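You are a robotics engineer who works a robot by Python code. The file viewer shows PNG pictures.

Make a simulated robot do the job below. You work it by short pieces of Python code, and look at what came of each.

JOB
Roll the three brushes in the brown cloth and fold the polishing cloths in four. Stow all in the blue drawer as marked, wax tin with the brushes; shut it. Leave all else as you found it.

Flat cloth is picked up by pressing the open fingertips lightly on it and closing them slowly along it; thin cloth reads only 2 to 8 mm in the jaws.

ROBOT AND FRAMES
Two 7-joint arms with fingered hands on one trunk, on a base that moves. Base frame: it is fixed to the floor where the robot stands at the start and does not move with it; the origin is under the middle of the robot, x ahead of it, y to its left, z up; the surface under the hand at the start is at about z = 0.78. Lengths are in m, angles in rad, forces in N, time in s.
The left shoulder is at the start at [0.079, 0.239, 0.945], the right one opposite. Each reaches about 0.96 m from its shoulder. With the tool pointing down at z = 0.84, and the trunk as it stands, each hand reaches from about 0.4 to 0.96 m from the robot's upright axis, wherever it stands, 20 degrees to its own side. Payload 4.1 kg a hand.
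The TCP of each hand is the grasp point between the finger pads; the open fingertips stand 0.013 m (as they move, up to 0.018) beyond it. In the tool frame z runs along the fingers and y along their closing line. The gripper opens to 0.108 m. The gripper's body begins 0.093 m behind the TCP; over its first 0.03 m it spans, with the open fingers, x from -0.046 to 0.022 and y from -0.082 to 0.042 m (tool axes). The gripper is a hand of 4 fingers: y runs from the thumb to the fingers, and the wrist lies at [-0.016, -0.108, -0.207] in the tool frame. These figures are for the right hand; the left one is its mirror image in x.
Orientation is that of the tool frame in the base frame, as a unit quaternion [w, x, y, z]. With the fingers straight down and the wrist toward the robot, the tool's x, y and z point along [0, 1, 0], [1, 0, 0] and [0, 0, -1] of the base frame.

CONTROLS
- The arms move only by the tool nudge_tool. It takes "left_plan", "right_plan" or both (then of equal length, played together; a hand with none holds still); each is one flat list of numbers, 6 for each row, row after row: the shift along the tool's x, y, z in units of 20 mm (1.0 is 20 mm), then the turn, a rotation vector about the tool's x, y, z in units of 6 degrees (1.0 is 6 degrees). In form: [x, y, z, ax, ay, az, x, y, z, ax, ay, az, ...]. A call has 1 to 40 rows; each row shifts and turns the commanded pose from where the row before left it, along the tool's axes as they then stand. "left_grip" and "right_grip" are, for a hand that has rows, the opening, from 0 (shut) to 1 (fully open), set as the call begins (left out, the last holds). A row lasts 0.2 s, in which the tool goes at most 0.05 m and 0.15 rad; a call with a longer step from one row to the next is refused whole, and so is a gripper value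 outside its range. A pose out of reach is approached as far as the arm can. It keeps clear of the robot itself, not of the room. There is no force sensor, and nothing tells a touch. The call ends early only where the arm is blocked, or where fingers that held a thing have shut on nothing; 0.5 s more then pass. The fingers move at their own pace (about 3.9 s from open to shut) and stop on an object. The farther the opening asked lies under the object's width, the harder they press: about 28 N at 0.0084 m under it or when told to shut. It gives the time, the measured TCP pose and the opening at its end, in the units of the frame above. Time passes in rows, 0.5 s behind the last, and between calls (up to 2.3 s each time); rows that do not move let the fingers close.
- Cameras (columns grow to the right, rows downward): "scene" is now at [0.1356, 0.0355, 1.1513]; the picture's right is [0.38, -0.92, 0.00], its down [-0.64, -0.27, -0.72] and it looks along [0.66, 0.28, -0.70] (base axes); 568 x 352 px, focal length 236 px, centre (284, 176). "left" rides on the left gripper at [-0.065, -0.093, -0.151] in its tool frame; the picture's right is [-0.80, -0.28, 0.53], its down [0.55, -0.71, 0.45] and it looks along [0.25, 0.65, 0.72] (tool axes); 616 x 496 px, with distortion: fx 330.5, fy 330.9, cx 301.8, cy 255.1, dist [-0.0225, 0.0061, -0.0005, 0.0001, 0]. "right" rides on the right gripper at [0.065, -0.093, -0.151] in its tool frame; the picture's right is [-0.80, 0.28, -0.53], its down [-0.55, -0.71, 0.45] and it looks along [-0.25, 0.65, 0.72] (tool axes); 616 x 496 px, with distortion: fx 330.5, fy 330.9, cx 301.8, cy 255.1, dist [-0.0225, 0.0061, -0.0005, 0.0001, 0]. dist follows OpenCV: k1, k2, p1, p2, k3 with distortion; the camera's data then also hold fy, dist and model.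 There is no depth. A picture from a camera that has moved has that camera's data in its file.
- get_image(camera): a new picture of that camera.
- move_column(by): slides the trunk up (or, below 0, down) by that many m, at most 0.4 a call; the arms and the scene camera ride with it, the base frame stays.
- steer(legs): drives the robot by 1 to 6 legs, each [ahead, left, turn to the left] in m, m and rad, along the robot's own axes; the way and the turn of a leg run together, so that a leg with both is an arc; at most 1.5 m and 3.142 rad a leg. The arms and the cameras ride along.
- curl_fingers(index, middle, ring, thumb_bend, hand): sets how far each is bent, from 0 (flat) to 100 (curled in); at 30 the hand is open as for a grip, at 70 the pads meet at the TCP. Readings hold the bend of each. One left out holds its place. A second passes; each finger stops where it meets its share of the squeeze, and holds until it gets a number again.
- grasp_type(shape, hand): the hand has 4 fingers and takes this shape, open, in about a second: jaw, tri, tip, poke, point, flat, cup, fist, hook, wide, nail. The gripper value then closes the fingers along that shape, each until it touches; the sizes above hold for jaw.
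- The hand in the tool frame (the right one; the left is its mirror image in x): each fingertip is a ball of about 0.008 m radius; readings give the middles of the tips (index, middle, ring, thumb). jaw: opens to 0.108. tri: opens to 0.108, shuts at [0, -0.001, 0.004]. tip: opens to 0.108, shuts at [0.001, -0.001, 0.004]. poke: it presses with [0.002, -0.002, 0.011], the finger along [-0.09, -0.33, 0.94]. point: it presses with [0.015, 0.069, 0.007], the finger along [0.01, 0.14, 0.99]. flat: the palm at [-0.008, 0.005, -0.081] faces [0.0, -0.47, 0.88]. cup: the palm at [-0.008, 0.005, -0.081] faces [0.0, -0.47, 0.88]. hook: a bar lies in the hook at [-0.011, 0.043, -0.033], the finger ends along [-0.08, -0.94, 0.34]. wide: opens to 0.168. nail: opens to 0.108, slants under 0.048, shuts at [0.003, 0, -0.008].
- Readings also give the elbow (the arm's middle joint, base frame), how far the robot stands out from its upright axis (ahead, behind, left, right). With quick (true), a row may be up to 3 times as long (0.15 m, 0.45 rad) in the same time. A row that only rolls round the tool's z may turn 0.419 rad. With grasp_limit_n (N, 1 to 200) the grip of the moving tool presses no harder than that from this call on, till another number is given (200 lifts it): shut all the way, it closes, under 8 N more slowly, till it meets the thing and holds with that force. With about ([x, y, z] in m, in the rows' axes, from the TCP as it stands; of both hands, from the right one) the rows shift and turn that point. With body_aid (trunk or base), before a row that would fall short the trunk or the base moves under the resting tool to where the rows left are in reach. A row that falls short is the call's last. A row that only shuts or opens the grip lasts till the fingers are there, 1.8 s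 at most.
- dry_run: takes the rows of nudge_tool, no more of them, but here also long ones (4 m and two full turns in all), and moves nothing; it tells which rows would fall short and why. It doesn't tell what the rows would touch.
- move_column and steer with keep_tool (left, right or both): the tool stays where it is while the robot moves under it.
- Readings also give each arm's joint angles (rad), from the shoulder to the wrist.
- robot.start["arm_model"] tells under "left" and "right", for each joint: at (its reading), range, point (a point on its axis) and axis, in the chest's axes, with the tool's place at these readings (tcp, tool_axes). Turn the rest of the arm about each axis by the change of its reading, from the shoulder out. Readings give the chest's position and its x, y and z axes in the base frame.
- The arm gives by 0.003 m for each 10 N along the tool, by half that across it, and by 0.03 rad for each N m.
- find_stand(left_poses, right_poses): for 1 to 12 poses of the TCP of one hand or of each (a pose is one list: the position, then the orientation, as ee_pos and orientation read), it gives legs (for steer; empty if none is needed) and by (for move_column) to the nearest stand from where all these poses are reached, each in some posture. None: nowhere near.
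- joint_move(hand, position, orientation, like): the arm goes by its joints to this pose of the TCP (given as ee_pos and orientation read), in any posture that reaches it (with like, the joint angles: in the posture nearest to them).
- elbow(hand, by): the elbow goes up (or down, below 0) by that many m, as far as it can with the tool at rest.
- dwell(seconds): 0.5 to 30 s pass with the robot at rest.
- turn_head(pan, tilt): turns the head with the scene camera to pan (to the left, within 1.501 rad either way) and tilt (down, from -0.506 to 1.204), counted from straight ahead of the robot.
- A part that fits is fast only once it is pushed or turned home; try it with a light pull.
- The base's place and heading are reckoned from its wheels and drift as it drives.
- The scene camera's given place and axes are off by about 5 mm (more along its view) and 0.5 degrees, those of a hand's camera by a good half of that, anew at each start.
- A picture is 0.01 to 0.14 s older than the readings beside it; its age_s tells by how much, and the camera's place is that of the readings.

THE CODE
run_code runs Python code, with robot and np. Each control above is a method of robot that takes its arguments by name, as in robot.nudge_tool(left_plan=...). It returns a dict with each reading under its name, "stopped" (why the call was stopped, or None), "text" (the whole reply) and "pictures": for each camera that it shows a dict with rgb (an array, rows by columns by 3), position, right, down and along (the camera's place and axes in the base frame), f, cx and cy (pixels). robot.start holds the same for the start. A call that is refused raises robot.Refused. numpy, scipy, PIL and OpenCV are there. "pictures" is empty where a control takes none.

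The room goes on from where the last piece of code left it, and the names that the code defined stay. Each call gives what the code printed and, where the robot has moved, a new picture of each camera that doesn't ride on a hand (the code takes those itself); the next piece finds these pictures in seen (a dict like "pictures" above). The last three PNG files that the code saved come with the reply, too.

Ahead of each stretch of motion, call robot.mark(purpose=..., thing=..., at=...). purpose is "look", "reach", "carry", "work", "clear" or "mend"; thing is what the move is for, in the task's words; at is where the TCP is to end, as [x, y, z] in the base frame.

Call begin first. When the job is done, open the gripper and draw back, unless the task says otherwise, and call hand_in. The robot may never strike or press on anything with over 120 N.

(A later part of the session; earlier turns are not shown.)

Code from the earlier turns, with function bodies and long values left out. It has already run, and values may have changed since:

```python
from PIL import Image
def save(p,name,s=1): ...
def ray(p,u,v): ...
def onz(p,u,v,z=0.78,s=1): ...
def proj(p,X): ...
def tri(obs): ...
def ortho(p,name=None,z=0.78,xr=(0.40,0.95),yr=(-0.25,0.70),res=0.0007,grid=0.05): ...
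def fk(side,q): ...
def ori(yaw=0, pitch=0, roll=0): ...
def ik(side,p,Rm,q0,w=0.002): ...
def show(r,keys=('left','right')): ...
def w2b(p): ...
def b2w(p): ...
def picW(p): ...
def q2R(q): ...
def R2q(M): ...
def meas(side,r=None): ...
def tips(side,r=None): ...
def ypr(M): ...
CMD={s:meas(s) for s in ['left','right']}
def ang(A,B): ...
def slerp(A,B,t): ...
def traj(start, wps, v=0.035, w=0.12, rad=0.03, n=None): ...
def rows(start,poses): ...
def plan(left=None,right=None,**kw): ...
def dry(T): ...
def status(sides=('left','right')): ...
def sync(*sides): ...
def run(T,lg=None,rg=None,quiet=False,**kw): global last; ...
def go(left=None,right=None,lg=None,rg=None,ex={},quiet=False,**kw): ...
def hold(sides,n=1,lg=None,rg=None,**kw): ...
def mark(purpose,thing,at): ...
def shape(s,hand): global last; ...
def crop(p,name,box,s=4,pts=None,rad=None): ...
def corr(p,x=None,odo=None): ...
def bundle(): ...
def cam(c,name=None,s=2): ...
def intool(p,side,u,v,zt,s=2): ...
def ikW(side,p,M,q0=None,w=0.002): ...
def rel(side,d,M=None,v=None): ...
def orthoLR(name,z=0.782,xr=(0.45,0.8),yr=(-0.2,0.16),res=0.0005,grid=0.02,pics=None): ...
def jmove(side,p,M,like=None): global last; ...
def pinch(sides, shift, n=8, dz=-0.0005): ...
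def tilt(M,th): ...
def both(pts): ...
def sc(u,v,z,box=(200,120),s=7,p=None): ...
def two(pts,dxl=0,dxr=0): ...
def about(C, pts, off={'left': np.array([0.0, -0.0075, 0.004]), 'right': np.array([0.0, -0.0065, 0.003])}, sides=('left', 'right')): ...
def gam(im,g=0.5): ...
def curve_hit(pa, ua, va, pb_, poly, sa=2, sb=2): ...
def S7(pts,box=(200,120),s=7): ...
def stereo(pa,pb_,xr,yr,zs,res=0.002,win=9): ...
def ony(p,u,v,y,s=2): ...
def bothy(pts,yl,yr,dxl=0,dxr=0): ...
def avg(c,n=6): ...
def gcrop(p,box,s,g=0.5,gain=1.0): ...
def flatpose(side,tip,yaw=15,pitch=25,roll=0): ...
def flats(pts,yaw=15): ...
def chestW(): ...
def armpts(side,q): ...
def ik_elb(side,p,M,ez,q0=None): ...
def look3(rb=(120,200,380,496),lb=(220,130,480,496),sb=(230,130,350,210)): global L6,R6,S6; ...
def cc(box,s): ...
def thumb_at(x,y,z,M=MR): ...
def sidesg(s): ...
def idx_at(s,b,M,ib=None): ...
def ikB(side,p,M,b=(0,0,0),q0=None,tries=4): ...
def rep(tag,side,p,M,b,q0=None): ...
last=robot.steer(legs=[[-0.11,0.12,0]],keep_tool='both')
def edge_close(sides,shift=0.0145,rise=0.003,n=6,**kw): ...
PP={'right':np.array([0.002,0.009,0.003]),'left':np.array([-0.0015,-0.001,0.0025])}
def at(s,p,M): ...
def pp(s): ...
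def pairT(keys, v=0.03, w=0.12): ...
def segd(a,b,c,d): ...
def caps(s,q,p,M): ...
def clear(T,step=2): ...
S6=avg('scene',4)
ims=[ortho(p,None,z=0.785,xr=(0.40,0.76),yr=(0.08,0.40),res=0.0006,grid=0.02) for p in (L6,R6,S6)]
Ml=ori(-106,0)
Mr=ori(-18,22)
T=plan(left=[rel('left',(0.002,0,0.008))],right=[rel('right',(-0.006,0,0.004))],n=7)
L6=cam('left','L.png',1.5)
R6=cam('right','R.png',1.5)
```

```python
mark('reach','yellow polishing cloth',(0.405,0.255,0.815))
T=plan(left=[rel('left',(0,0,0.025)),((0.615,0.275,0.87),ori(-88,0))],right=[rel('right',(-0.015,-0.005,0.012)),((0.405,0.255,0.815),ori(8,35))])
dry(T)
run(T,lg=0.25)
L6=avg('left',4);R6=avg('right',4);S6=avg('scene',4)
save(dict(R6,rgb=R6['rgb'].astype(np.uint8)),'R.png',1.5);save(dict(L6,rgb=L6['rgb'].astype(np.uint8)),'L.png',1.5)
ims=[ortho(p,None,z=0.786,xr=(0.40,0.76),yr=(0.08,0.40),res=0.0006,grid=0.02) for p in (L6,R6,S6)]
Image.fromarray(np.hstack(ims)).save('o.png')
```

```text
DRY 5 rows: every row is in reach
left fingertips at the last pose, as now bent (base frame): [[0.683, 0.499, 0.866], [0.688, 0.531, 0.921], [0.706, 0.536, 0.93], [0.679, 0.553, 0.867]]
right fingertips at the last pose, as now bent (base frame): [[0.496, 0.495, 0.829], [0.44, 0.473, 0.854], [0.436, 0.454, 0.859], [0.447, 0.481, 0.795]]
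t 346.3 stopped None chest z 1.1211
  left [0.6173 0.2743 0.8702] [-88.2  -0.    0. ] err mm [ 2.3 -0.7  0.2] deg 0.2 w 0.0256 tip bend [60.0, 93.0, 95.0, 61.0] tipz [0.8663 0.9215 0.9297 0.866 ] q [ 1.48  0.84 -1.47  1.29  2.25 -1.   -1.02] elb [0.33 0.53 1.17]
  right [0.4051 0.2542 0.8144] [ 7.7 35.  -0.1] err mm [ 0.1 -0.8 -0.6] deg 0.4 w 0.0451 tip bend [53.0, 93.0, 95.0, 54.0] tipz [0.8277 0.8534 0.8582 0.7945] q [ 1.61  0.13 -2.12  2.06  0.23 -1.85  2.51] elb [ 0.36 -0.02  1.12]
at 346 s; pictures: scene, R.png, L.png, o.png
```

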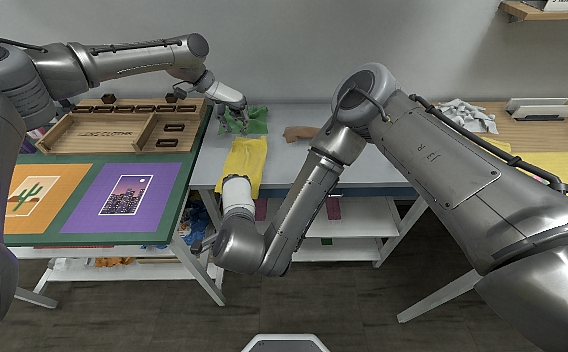

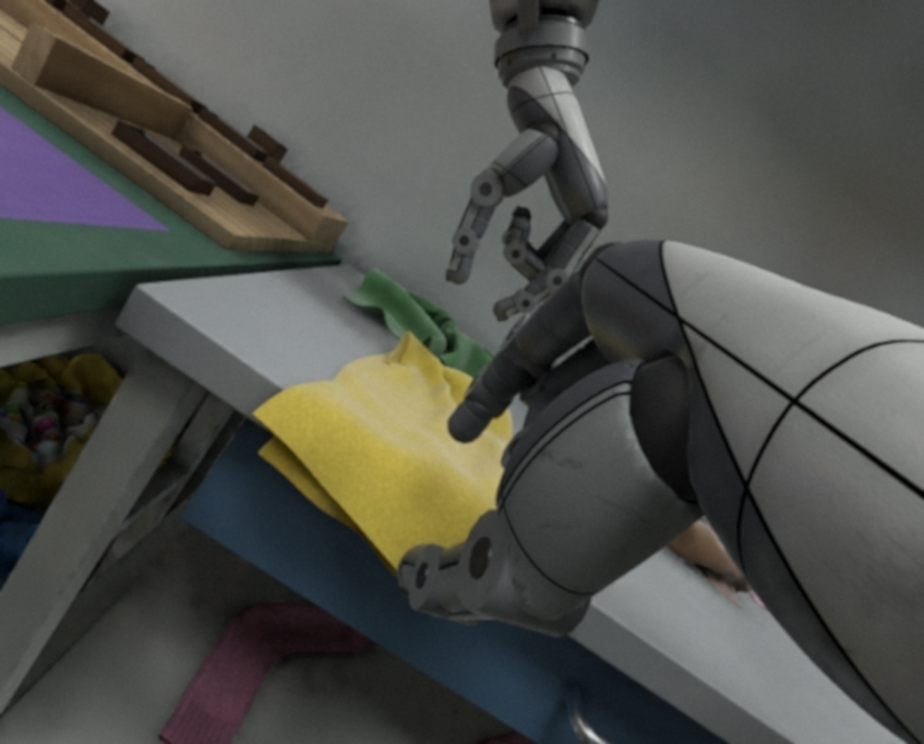

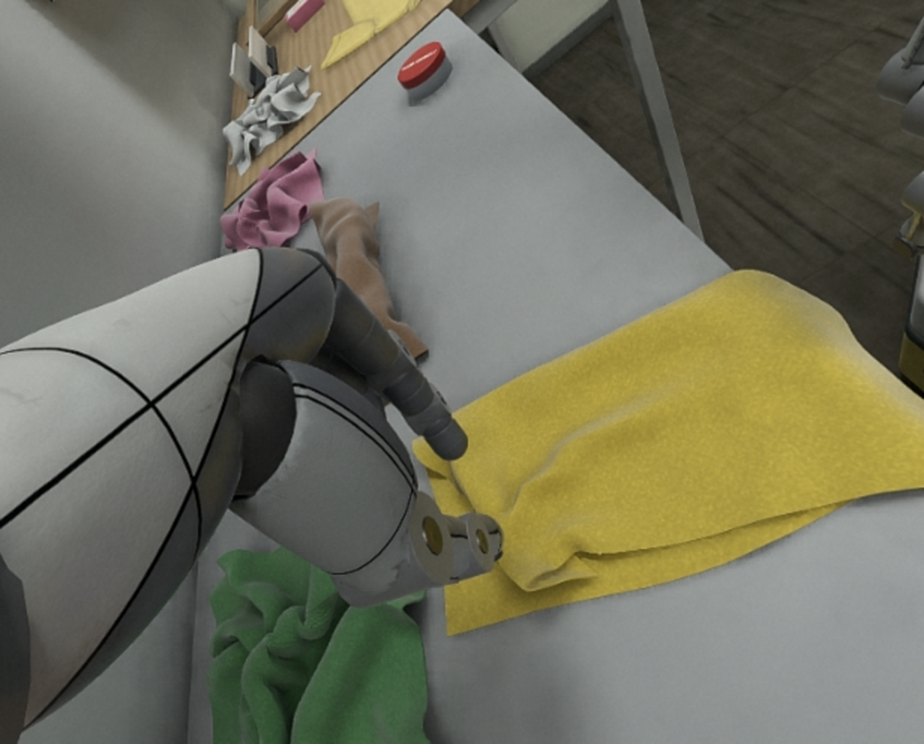

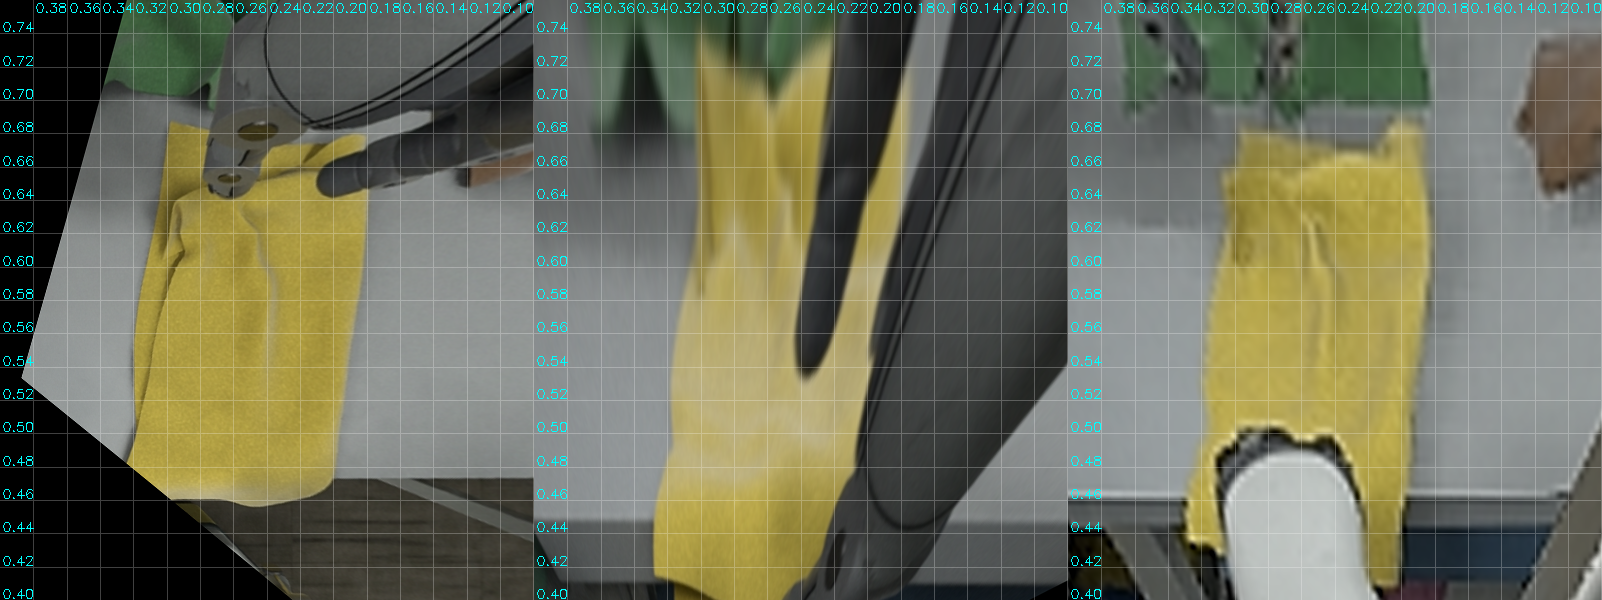

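```python
L6=avg('left',8);R6=avg('right',8)
Image.fromarray(gcrop(L6,(265,270,445,440),6,0.9)).save('a.png')
Image.fromarray(gcrop(R6,(150,200,360,400),5,0.8)).save('b.png')
Image.fromarray(gcrop(S6,(205,125,285,210),10,0.9)).save('c.png')
```

```text
at 346 s; pictures: a.png, b.png, c.png
```

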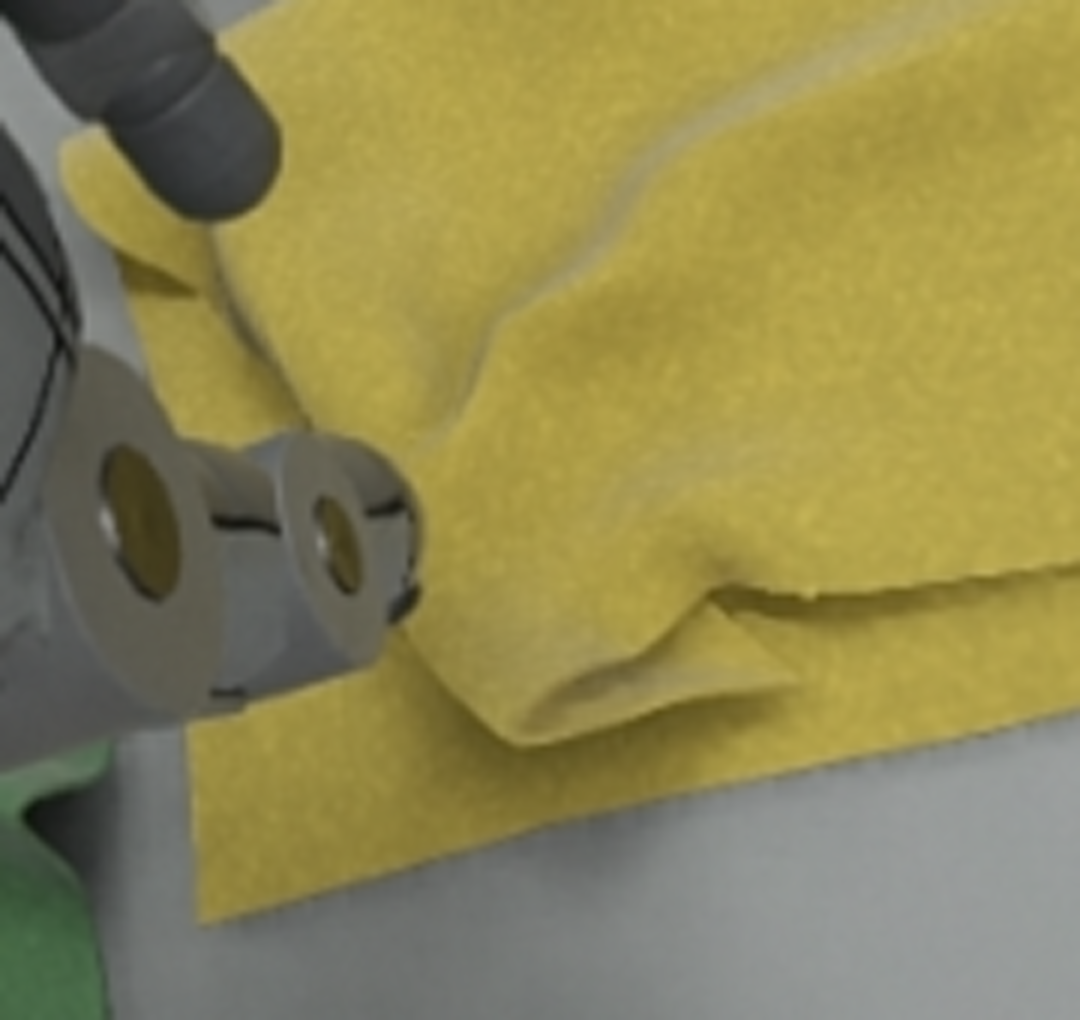

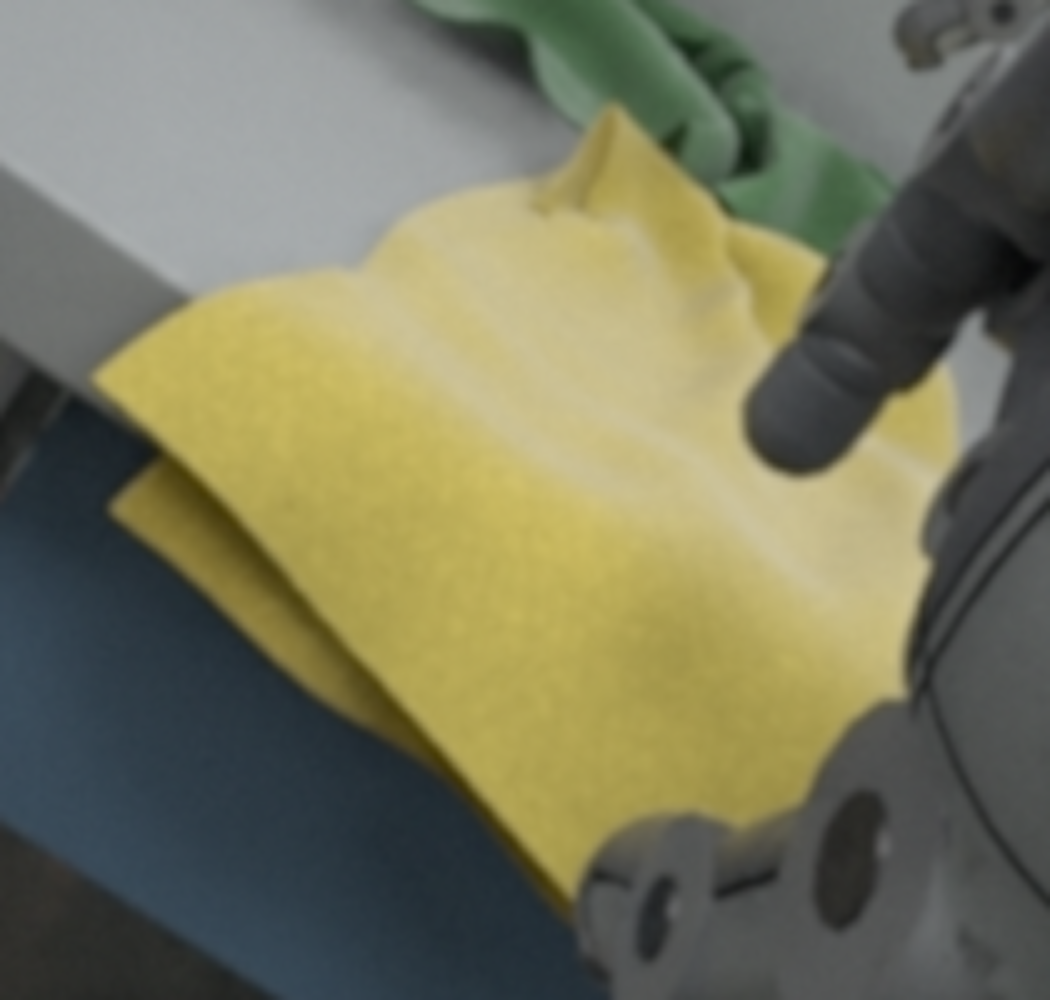

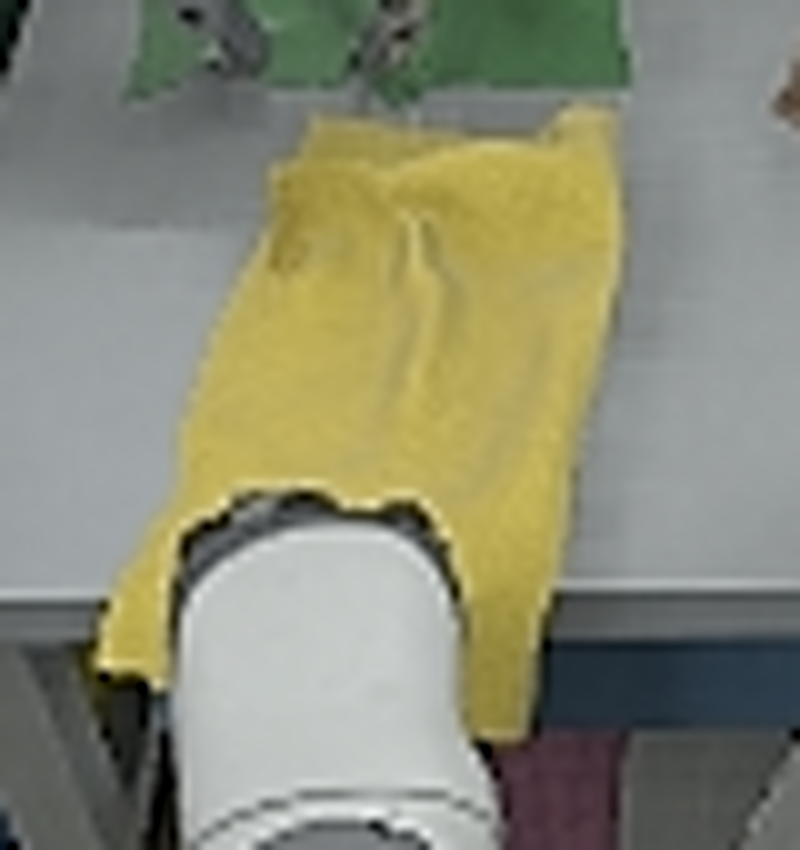

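```python
cb=cc((150,200,360,400),5);cs=cc((205,125,285,210),10)
print('top NL',tri([(R6,*cb(92,380),1),(S6,*cs(97,660),1)]))
print('low NL',tri([(R6,*cb(108,513),1),(S6,*cs(100,685),1)]))
def onx(p,u,v,x):
    o,d=ray(p,u,v);return o+d*(x-o[0])/d[0]
for x in (0.43,0.44,0.45,0.46):
    print(x,'tube end',onx(S6,*cs(528,742),x).round(3),' top edge',[onx(R6,*cb(u,v),x).round(3) for u,v in [(300,600),(440,760),(575,905)]],'low',[onx(R6,*cb(u,v),x).round(3) for u,v in [(300,680),(420,760)]])
print(R6['position'],S6['position'])
for u,v in [(740,270),(790,285),(835,310),(860,345),(924,400)]: print(onz(L6,u,v,0.783,1.5).round(3),onz(L6,u,v,0.77,1.5).round(3))
```

```text
top NL (array([0.4542, 0.3354, 0.765 ]), [0.0008, 0.0008])
low NL (array([0.4465, 0.3282, 0.7581]), [0.0075, 0.0075])
0.43 tube end [0.43  0.206 0.755]  top edge [array([0.43 , 0.294, 0.769]), array([0.43 , 0.267, 0.761]), array([0.43 , 0.241, 0.754])] low [array([0.43 , 0.288, 0.76 ]), array([0.43, 0.27, 0.76])]
0.44 tube end [0.44  0.208 0.741]  top edge [array([0.44 , 0.294, 0.763]), array([0.44 , 0.266, 0.755]), array([0.44 , 0.238, 0.748])] low [array([0.44 , 0.288, 0.753]), array([0.44 , 0.268, 0.753])]
0.45 tube end [0.45  0.21  0.727]  top edge [array([0.45 , 0.294, 0.757]), array([0.45 , 0.264, 0.749]), array([0.45 , 0.235, 0.741])] low [array([0.45 , 0.287, 0.747]), array([0.45 , 0.267, 0.747])]
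0.46 tube end [0.46  0.211 0.713]  top edge [array([0.46 , 0.294, 0.751]), array([0.46 , 0.263, 0.742]), array([0.46 , 0.232, 0.735])] low [array([0.46 , 0.287, 0.74 ]), array([0.46 , 0.265, 0.74 ])]
[0.24045909 0.29702624 0.87997625] [0.01905348 0.12698215 1.32937834]
[0.47  0.2   0.783] [0.466 0.191 0.77 ]
[0.46  0.223 0.783] [0.455 0.215 0.77 ]
[0.455 0.246 0.783] [0.45  0.239 0.77 ]
[0.459 0.265 0.783] [0.454 0.26  0.77 ]
[0.459 0.297 0.783] [0.454 0.293 0.77 ]
at 346 s; pictures: none, as the robot has not moved
```

```python
Ml=ori(-72,-5);il=np.array([0,0.027,0.0045])
mark('work','yellow polishing cloth',idx_at('left',(0.683,0.262,0.787),Ml,il))
T=plan(left=[(idx_at('left',(0.666,0.262,0.81),Ml,il),Ml,0.025),(idx_at('left',(0.666,0.262,0.7872),Ml,il),Ml,0.007)],rad=0.008)
dry(T);run(T,lg=0.35);print(tips('left').round(4),last['left_fingertips'])
T=plan(left=[rel('left',(0.018,-0.001,0),None,0.006)]);run(T);print(tips('left').round(4))
L6=avg('left',4);R6=avg('right',4);S6=avg('scene',4)
Image.fromarray(gcrop(R6,(150,200,360,400),5,0.8)).save('b.png')
Image.fromarray(gcrop(S6,(205,125,285,210),10,0.9)).save('c.png')
save(dict(L6,rgb=L6['rgb'].astype(np.uint8)),'L.png',1.5)
```

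```text
DRY 6 rows: every row is in reach
left fingertips at the last pose, as now bent (base frame): [[0.73, 0.523, 0.788], [0.731, 0.545, 0.845], [0.746, 0.554, 0.854], [0.714, 0.563, 0.793]]
t 347.7 stopped None chest z 1.1215
  left [0.6603 0.2855 0.7956] [-72.4  -4.9   0.1] err mm [ 2.5 -1.7  1.6] deg 0.5 w 0.0358 tip bend [56.0, 93.0, 95.0, 57.0] tipz [0.7894 0.8471 0.8555 0.7953] q [ 1.44  0.72 -1.58  1.12  2.14 -0.83 -0.82] elb [0.34 0.49 1.13]
[[0.6681 0.2613 0.7894]
 [0.6696 0.2882 0.8471]
 [0.686  0.2953 0.8555]
 [0.6544 0.3117 0.7953]] [[0.0001, 0.0259, 0.004], [0.0098, -0.0041, -0.0513], [0.0276, -0.0067, -0.0595], [0.0023, -0.0266, 0.0026]]
t 348.9 stopped None chest z 1.1215
  left [0.6779 0.2851 0.7959] [-72.5  -4.7  -0. ] err mm [ 2.1 -1.1  1.9] deg 0.6 w 0.0358 tip bend [55.0, 93.0, 95.0, 56.0] tipz [0.7888 0.8474 0.8557 0.7955] q [ 1.43  0.66 -1.53  0.98  2.15 -0.9  -0.88] elb [0.35 0.47 1.12]
[[0.6859 0.2603 0.7888]
 [0.6873 0.288  0.8474]
 [0.7037 0.2952 0.8557]
 [0.6721 0.3113 0.7955]]
at 349 s; pictures: scene, b.png, c.png, L.png
```

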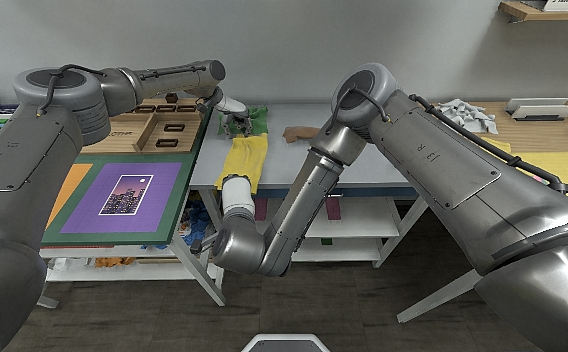

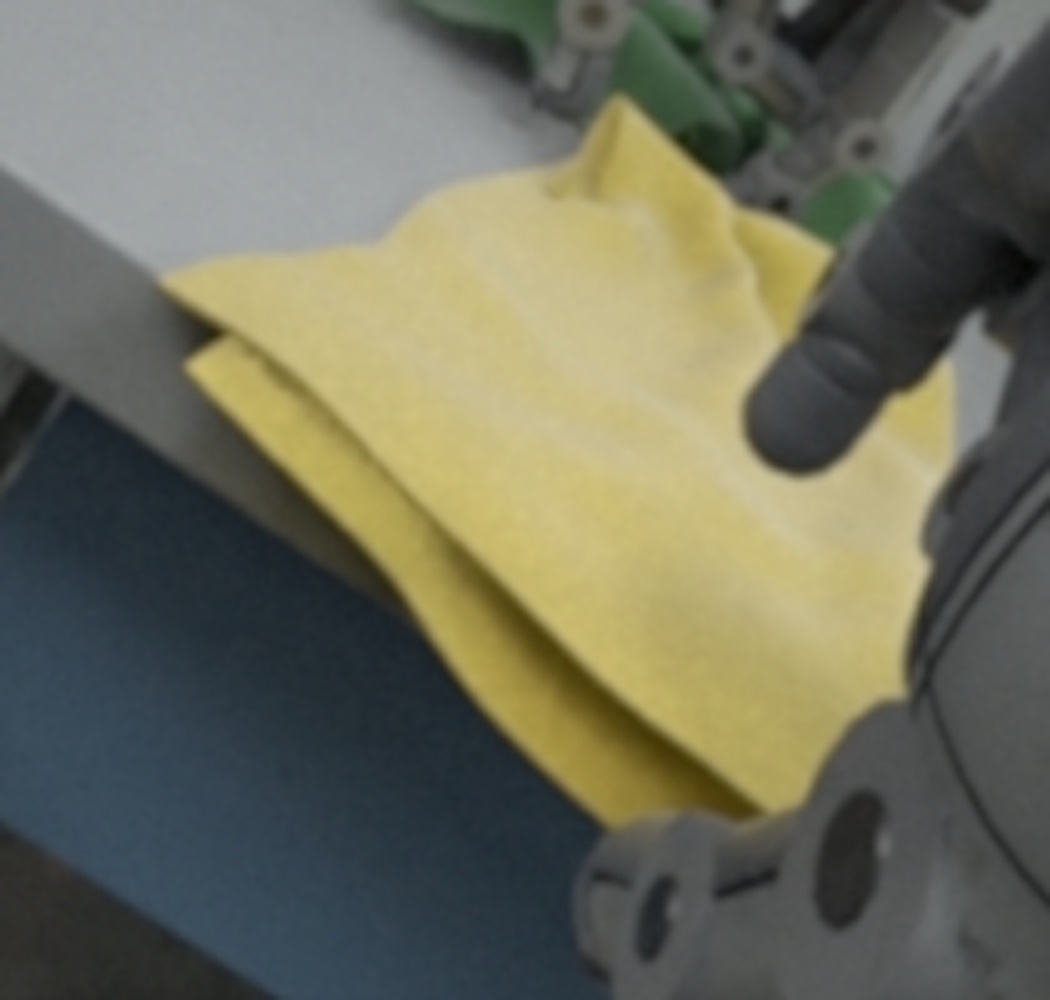

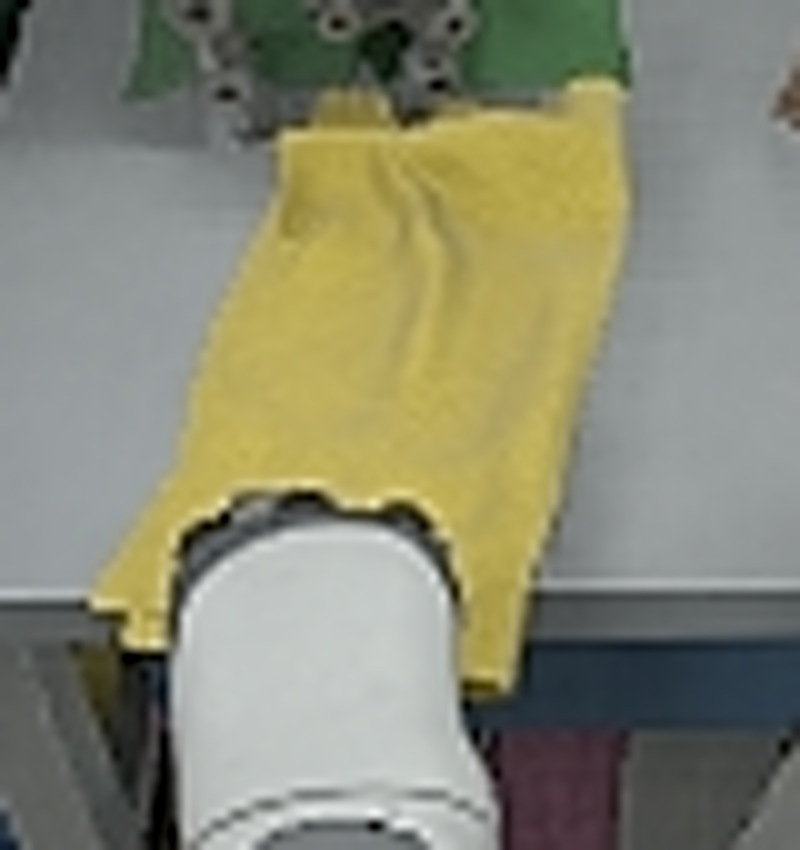

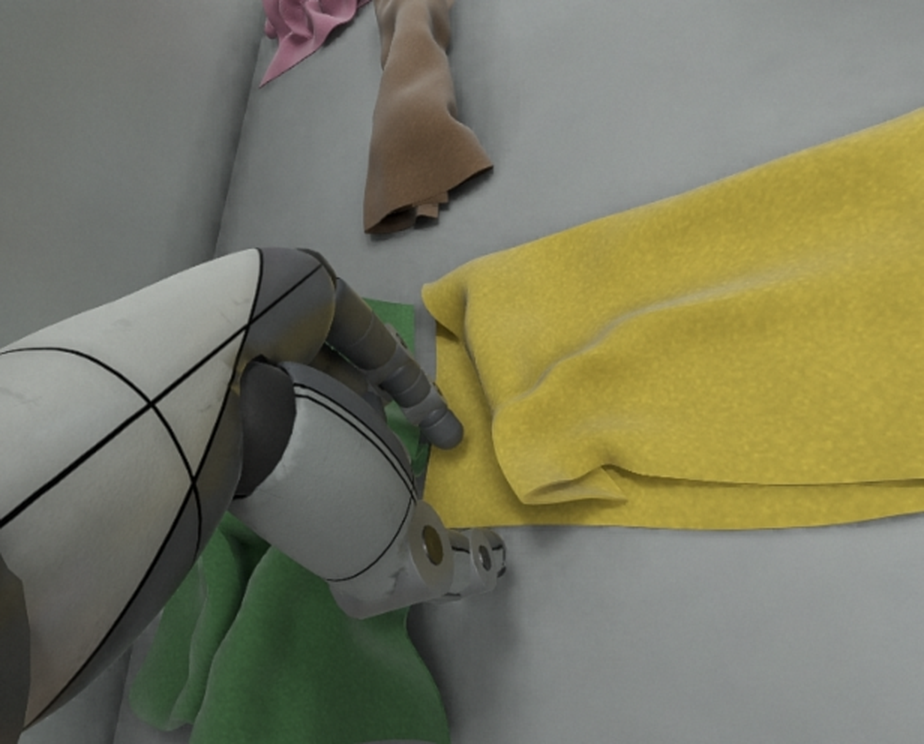

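```python
print('top NL',tri([(R6,*cb(160,285),1),(S6,*cs(88,605),1)]))
print('low NL',tri([(R6,*cb(185,368),1),(S6,*cs(122,648),1)]))
for x in (0.43,0.44,0.45,0.46):
    print(x,'tube end',onx(S6,*cs(512,692),x).round(3),' top edge',[onx(R6,*cb(u,v),x).round(3) for u,v in [(400,490),(580,665),(765,812)]],'low',[onx(R6,*cb(u,v),x).round(3) for u,v in [(380,575),(480,710),(605,828)]])
```

```text
top NL (array([0.4657, 0.337 , 0.7774]), [0.001, 0.001])
low NL (array([0.4501, 0.3249, 0.7765]), [0.0004, 0.0004])
0.43 tube end [0.43  0.208 0.78 ]  top edge [array([0.43 , 0.292, 0.789]), array([0.43 , 0.261, 0.783]), array([0.43 , 0.23 , 0.781])] low [array([0.43 , 0.288, 0.778]), array([0.43 , 0.267, 0.77 ]), array([0.43 , 0.245, 0.766])]
0.44 tube end [0.44  0.21  0.766]  top edge [array([0.44 , 0.292, 0.784]), array([0.44 , 0.259, 0.778]), array([0.44 , 0.226, 0.776])] low [array([0.44 , 0.287, 0.773]), array([0.44 , 0.266, 0.765]), array([0.44 , 0.242, 0.76 ])]
0.45 tube end [0.45  0.212 0.753]  top edge [array([0.45 , 0.292, 0.78 ]), array([0.45 , 0.257, 0.773]), array([0.45 , 0.223, 0.771])] low [array([0.45 , 0.287, 0.767]), array([0.45 , 0.264, 0.759]), array([0.45 , 0.239, 0.754])]
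0.46 tube end [0.46  0.214 0.74 ]  top edge [array([0.46 , 0.291, 0.775]), array([0.46 , 0.255, 0.768]), array([0.46 , 0.219, 0.765])] low [array([0.46 , 0.286, 0.762]), array([0.46 , 0.263, 0.753]), array([0.46 , 0.236, 0.748])]
at 349 s; pictures: none, as the robot has not moved
```

```python
print(last['right_fingertips'])
ir=np.array([0,0.0305,0.004]);M3=ori(10,56)
mark('reach','yellow polishing cloth',idx_at('right',(0.470,0.268,0.789),M3,ir))
T=plan(right=[(idx_at('right',(0.435,0.262,0.806),M3,ir),M3,0.02),(idx_at('right',(0.480,0.269,0.803),M3,ir),M3,0.015)],rad=0.01)
dry(T)
run(T);print(tips('right').round(4))
R6=cam('right','R.png',1.5)
```

```text
[[0.0, 0.0297, 0.0046], [-0.0085, -0.0048, -0.051], [-0.0272, -0.0084, -0.0593], [-0.0024, -0.0302, 0.0031]]
DRY 7 rows: every row is in reach
right fingertips at the last pose, as now bent (base frame): [[0.543, 0.509, 0.802], [0.483, 0.484, 0.805], [0.478, 0.464, 0.807], [0.51, 0.497, 0.752]]
t 351.0 stopped None chest z 1.1221
  right [0.4598 0.2645 0.78  ] [ 9.8 55.8 -0.1] err mm [-0.1 -1.   0. ] deg 0.4 w 0.0451 tip bend [53.0, 93.0, 95.0, 54.0] tipz [0.802  0.8047 0.8064 0.7533] q [ 1.22  0.13 -2.07  1.63 -0.4  -1.83  2.24] elb [ 0.33 -0.07  0.97]
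[[0.48   0.2679 0.802 ]
 [0.417  0.2485 0.8047]
 [0.4114 0.2286 0.8064]
 [0.446  0.2596 0.7533]]
at 351 s; pictures: scene, R.png
```

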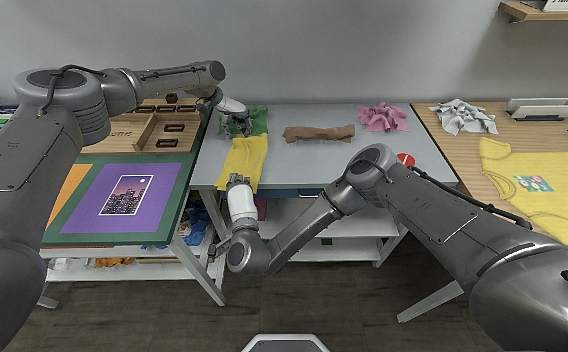

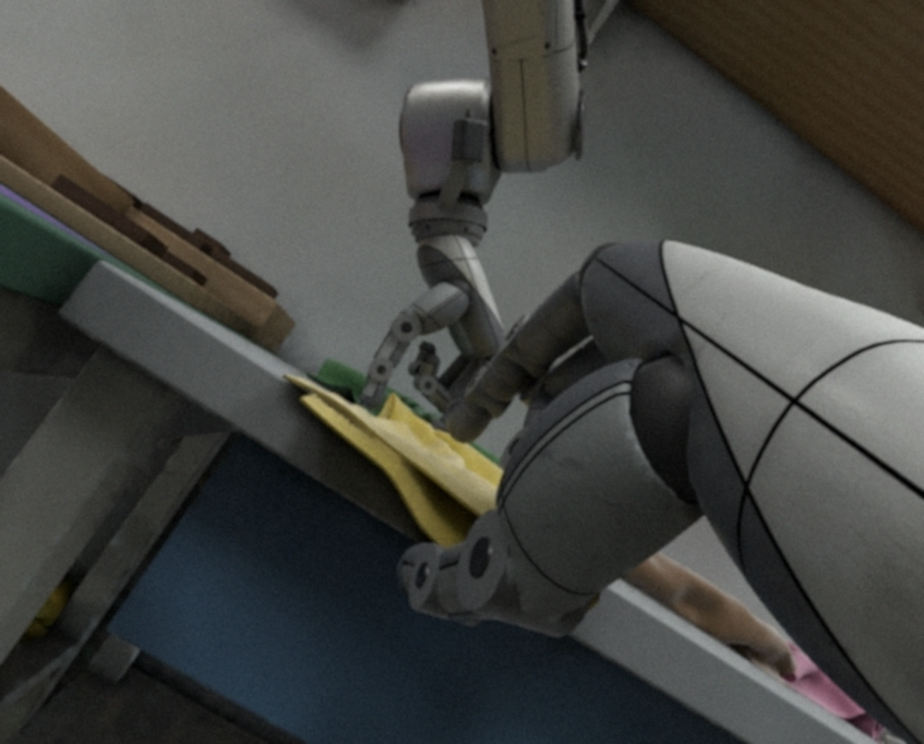

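```python
T=plan(right=[(idx_at('right',(0.480,0.269,0.7885),M3,ir),M3,0.006),(idx_at('right',(0.470,0.267,0.7885),M3,ir),M3,0.004)],rad=0.001)
T['right'].insert(3,T['right'][2]) if False else None
mark('reach','yellow polishing cloth',(0.4575,0.265,0.791))
run(plan(right=[(idx_at('right',(0.480,0.269,0.7885),M3,ir),M3,0.006)]),quiet=True);print(tips('right').round(4),last['right_fingertips'])
run(plan(right=[(idx_at('right',(0.470,0.267,0.7885),M3,ir),M3,0.004),(idx_at('right',(0.470,0.267,0.796),M3,ir),M3,0.005),(idx_at('right',(0.486,0.269,0.796),M3,ir),M3,0.008)],rad=0.002));print(tips('right').round(4))
R6=avg('right',5);S6=avg('scene',4)
Image.fromarray(gcrop(R6,(170,220,380,420),5,0.7)).save('b.png')
Image.fromarray(gcrop(S6,(205,125,285,210),10,0.9)).save('c.png')
```

```text
[[0.4799 0.2672 0.7898]
 [0.4172 0.2485 0.7903]
 [0.4116 0.2286 0.792 ]
 [0.4462 0.2596 0.7389]] [[-0.0006, 0.0313, 0.003], [-0.0085, -0.0048, -0.051], [-0.0272, -0.0084, -0.0593], [-0.0024, -0.0302, 0.0031]]
t 353.7 stopped None chest z 1.1228
  right [0.4662 0.2644 0.7721] [ 9.8 55.8 -0.1] err mm [ 0.3 -1.  -0.9] deg 0.4 w 0.0451 tip bend [53.0, 93.0, 95.0, 54.0] tipz [0.7952 0.7968 0.7985 0.7454] q [ 1.06  0.17 -1.91  1.56 -0.6  -1.71  2.09] elb [ 0.3  -0.1   0.92]
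[[0.4852 0.2681 0.7952]
 [0.4234 0.2485 0.7968]
 [0.4178 0.2286 0.7985]
 [0.4524 0.2596 0.7454]]
at 354 s; pictures: scene, b.png, c.png
```

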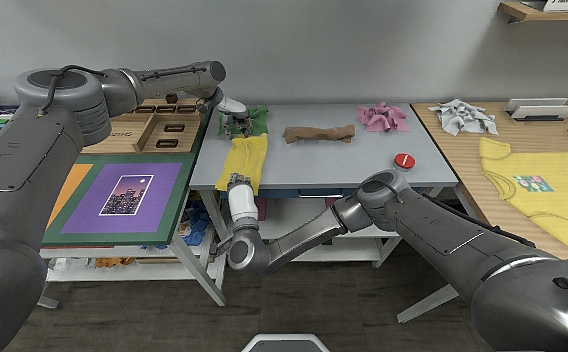

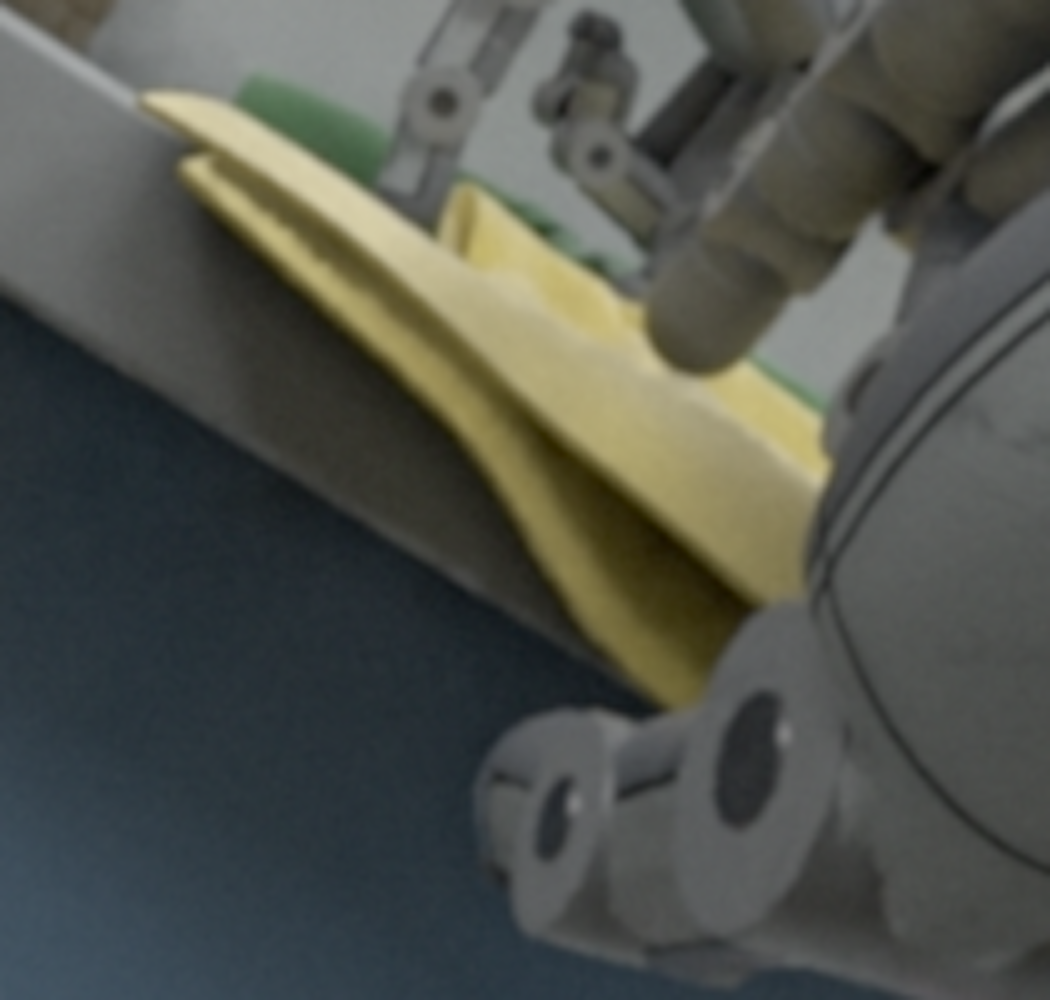

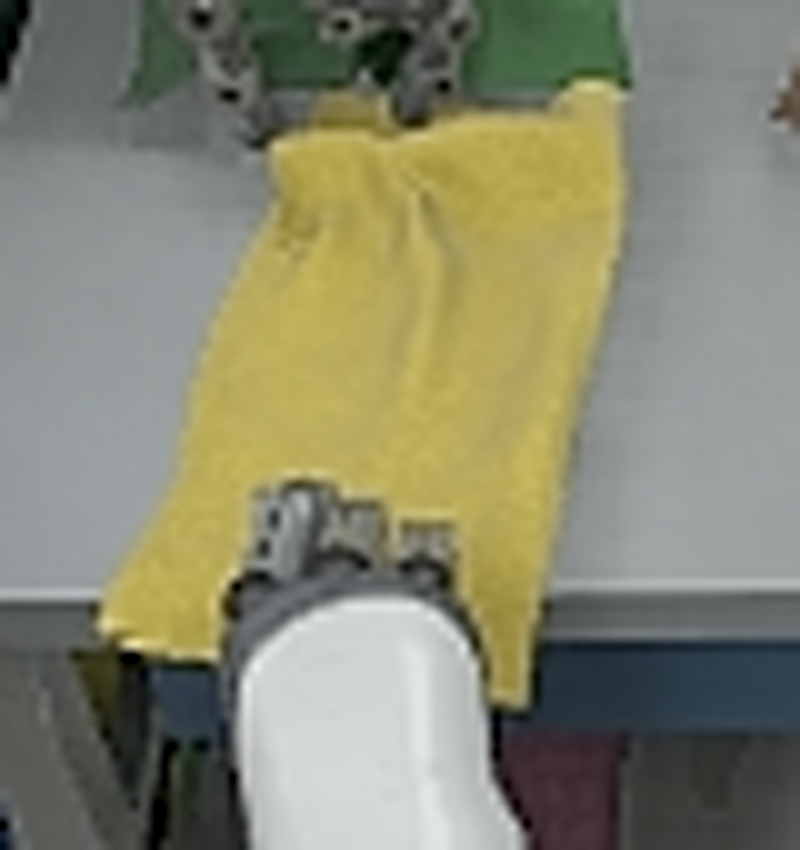

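```python
T=plan(right=[((0.4575,0.2645,0.791),None)],n=8)
T['right']+=[T['right'][-1]]*3
T['left']=plan(left=[rel('left',(0,0,0.02),None,0.01),((0.66,0.33,0.86),ori(-65,0))],n=11)['left']
run(T,rg=0);print(tips('right').round(4),last['right_fingertips'])
R6=avg('right',3);S6=avg('scene',3)
Image.fromarray(gcrop(R6,(170,220,380,420),5,0.7)).save('b.png')
Image.fromarray(gcrop(S6,(205,125,285,210),10,0.9)).save('c.png')
L6=cam('left','L.png',1.5)
```

```text
t 356.4 stopped None chest z 1.1235
  right [0.4582 0.2644 0.7904] [ 9.8 55.9 -0.1] err mm [ 0.7 -0.1 -0.6] deg 0.2 w 0.0 tip bend [69.0, 95.0, 97.0, 70.0] tipz [0.7908 0.819  0.8195 0.7798] q [ 1.06  0.18 -1.89  1.62 -0.6  -1.74  2.05] elb [ 0.3  -0.1   0.93]
  left [0.6622 0.3285 0.8599] [-65.4   0.1   0.2] err mm [ 2.2 -1.5 -0.1] deg 0.4 w 0.0387 tip bend [55.0, 93.0, 95.0, 56.0] tipz [0.8567 0.9112 0.9195 0.8573] q [ 1.48  0.89 -1.56  1.26  2.17 -0.79 -0.73] elb [0.32 0.55 1.17]
[[0.4648 0.2676 0.7908]
 [0.4132 0.2477 0.819 ]
 [0.4078 0.2278 0.8195]
 [0.4555 0.2648 0.7798]] [[0.002, 0.0043, 0.0056], [-0.0088, -0.0027, -0.0551], [-0.0275, -0.0072, -0.0626], [0.0009, -0.0102, 0.0038]]
at 357 s; pictures: scene, b.png, c.png, L.png
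```

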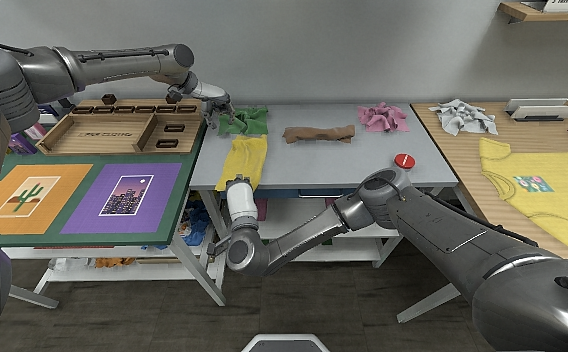

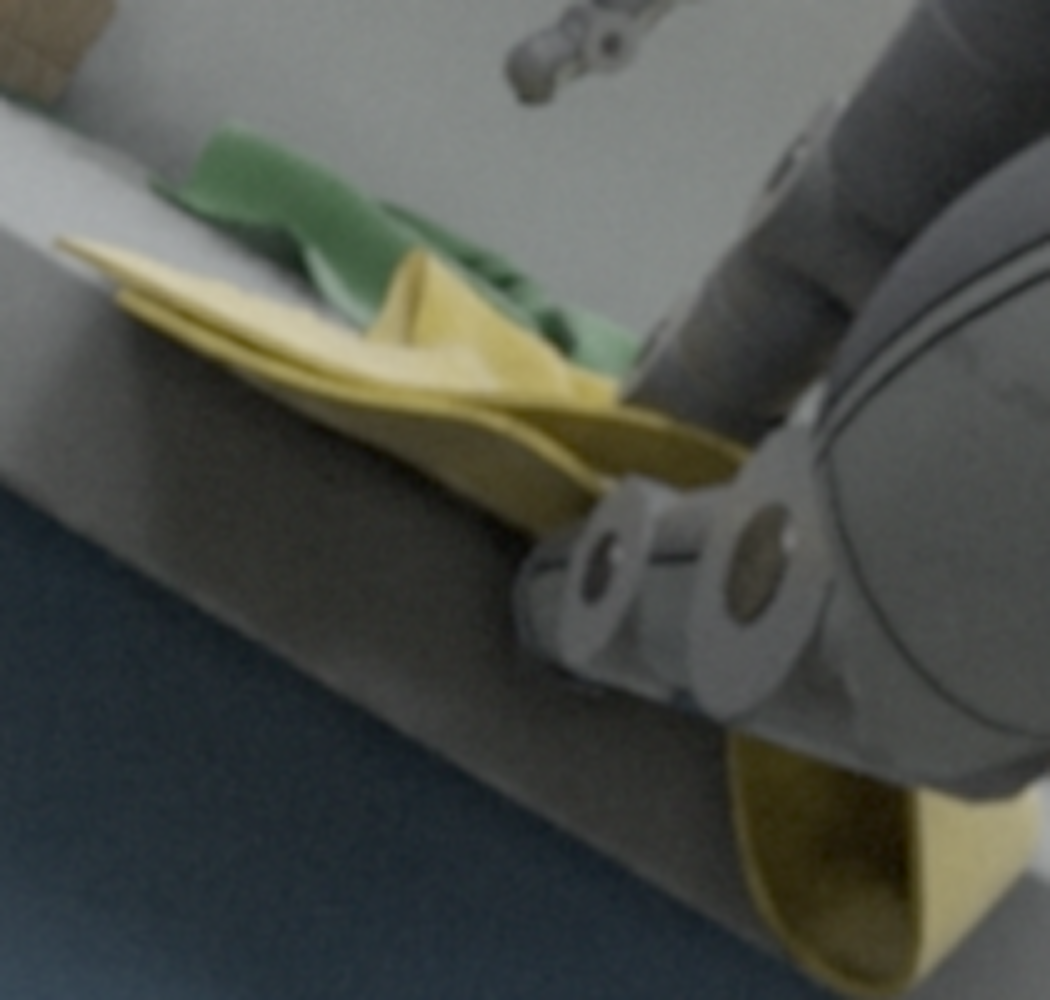

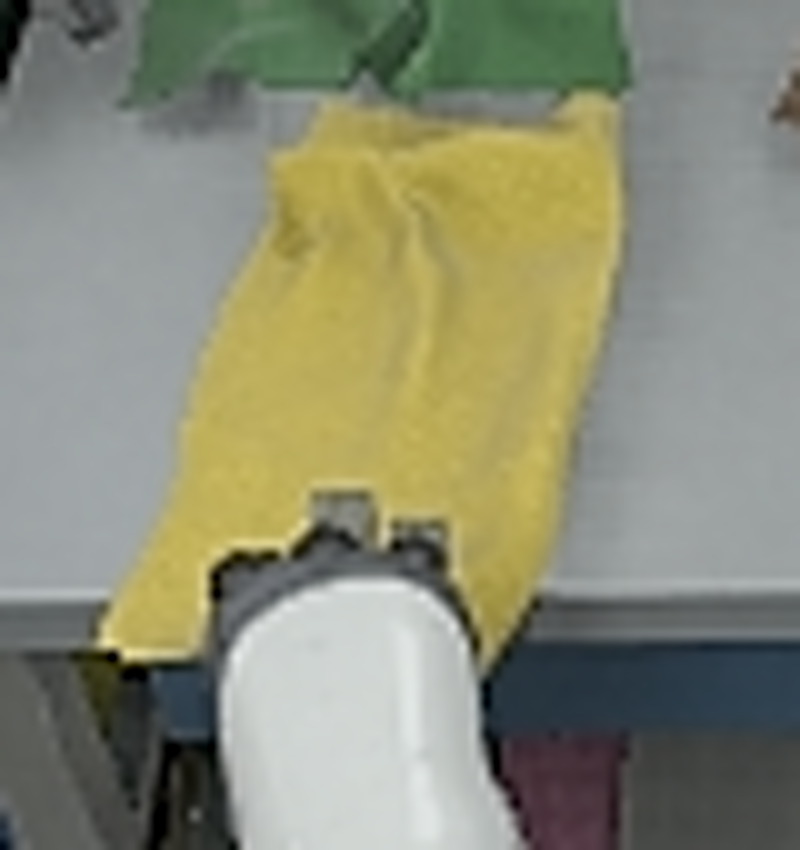

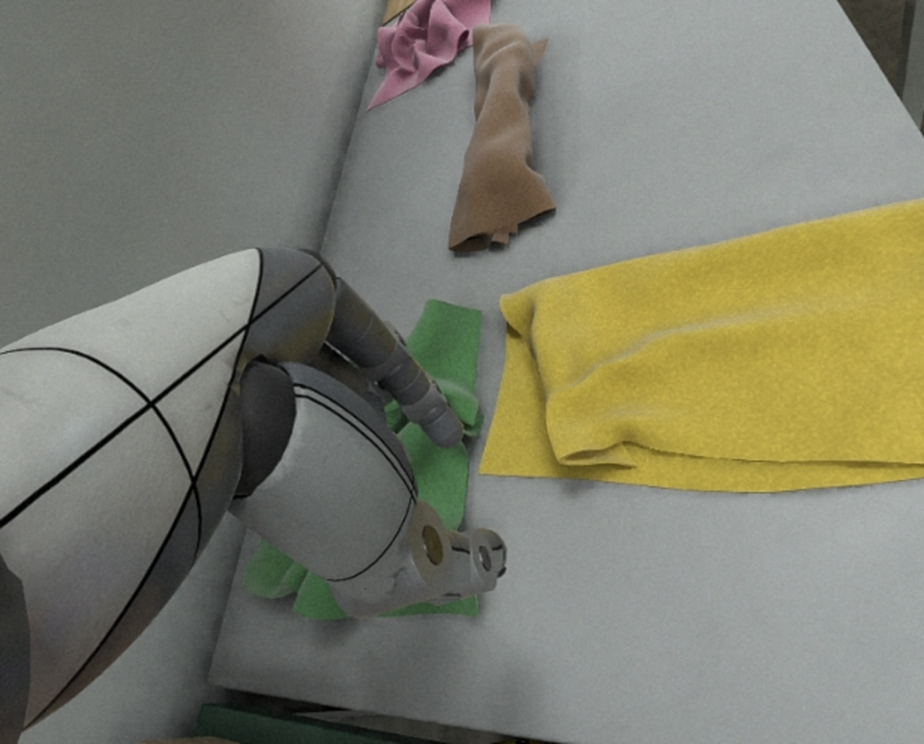

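```python
PP['right']=np.array([0.0015,-0.003,0.0045])
mark('work','yellow polishing cloth',(0.50,0.25,0.90))
T=plan(right=[(at('right',(0.464,0.266,0.805),ori(10,54)),ori(10,54),0.008),(at('right',(0.50,0.255,0.90),ori(4,35)),ori(4,35),0.025)])
run(T);print(last['right_fingertips'])
R6=cam('right','R.png',1.5);L6=cam('left','L.png',1.5)
```

```text
t 358.6 stopped None chest z 1.1219
  right [0.5004 0.2526 0.9054] [ 3.7 34.8 -0.1] err mm [ 0.4 -0.9 -0. ] deg 0.4 w 0.0 tip bend [68.0, 100.0, 100.0, 70.0] tipz [0.9033 0.9573 0.9604 0.8972] q [ 1.24  0.28 -1.51  1.9  -0.04 -1.77  1.76] elb [ 0.34 -0.11  1.01]
[[0.002, 0.0043, 0.0056], [-0.0096, -0.0018, -0.0644], [-0.0262, -0.0058, -0.071], [0.0014, -0.0091, 0.0036]]
at 359 s; pictures: scene, R.png, L.png
```

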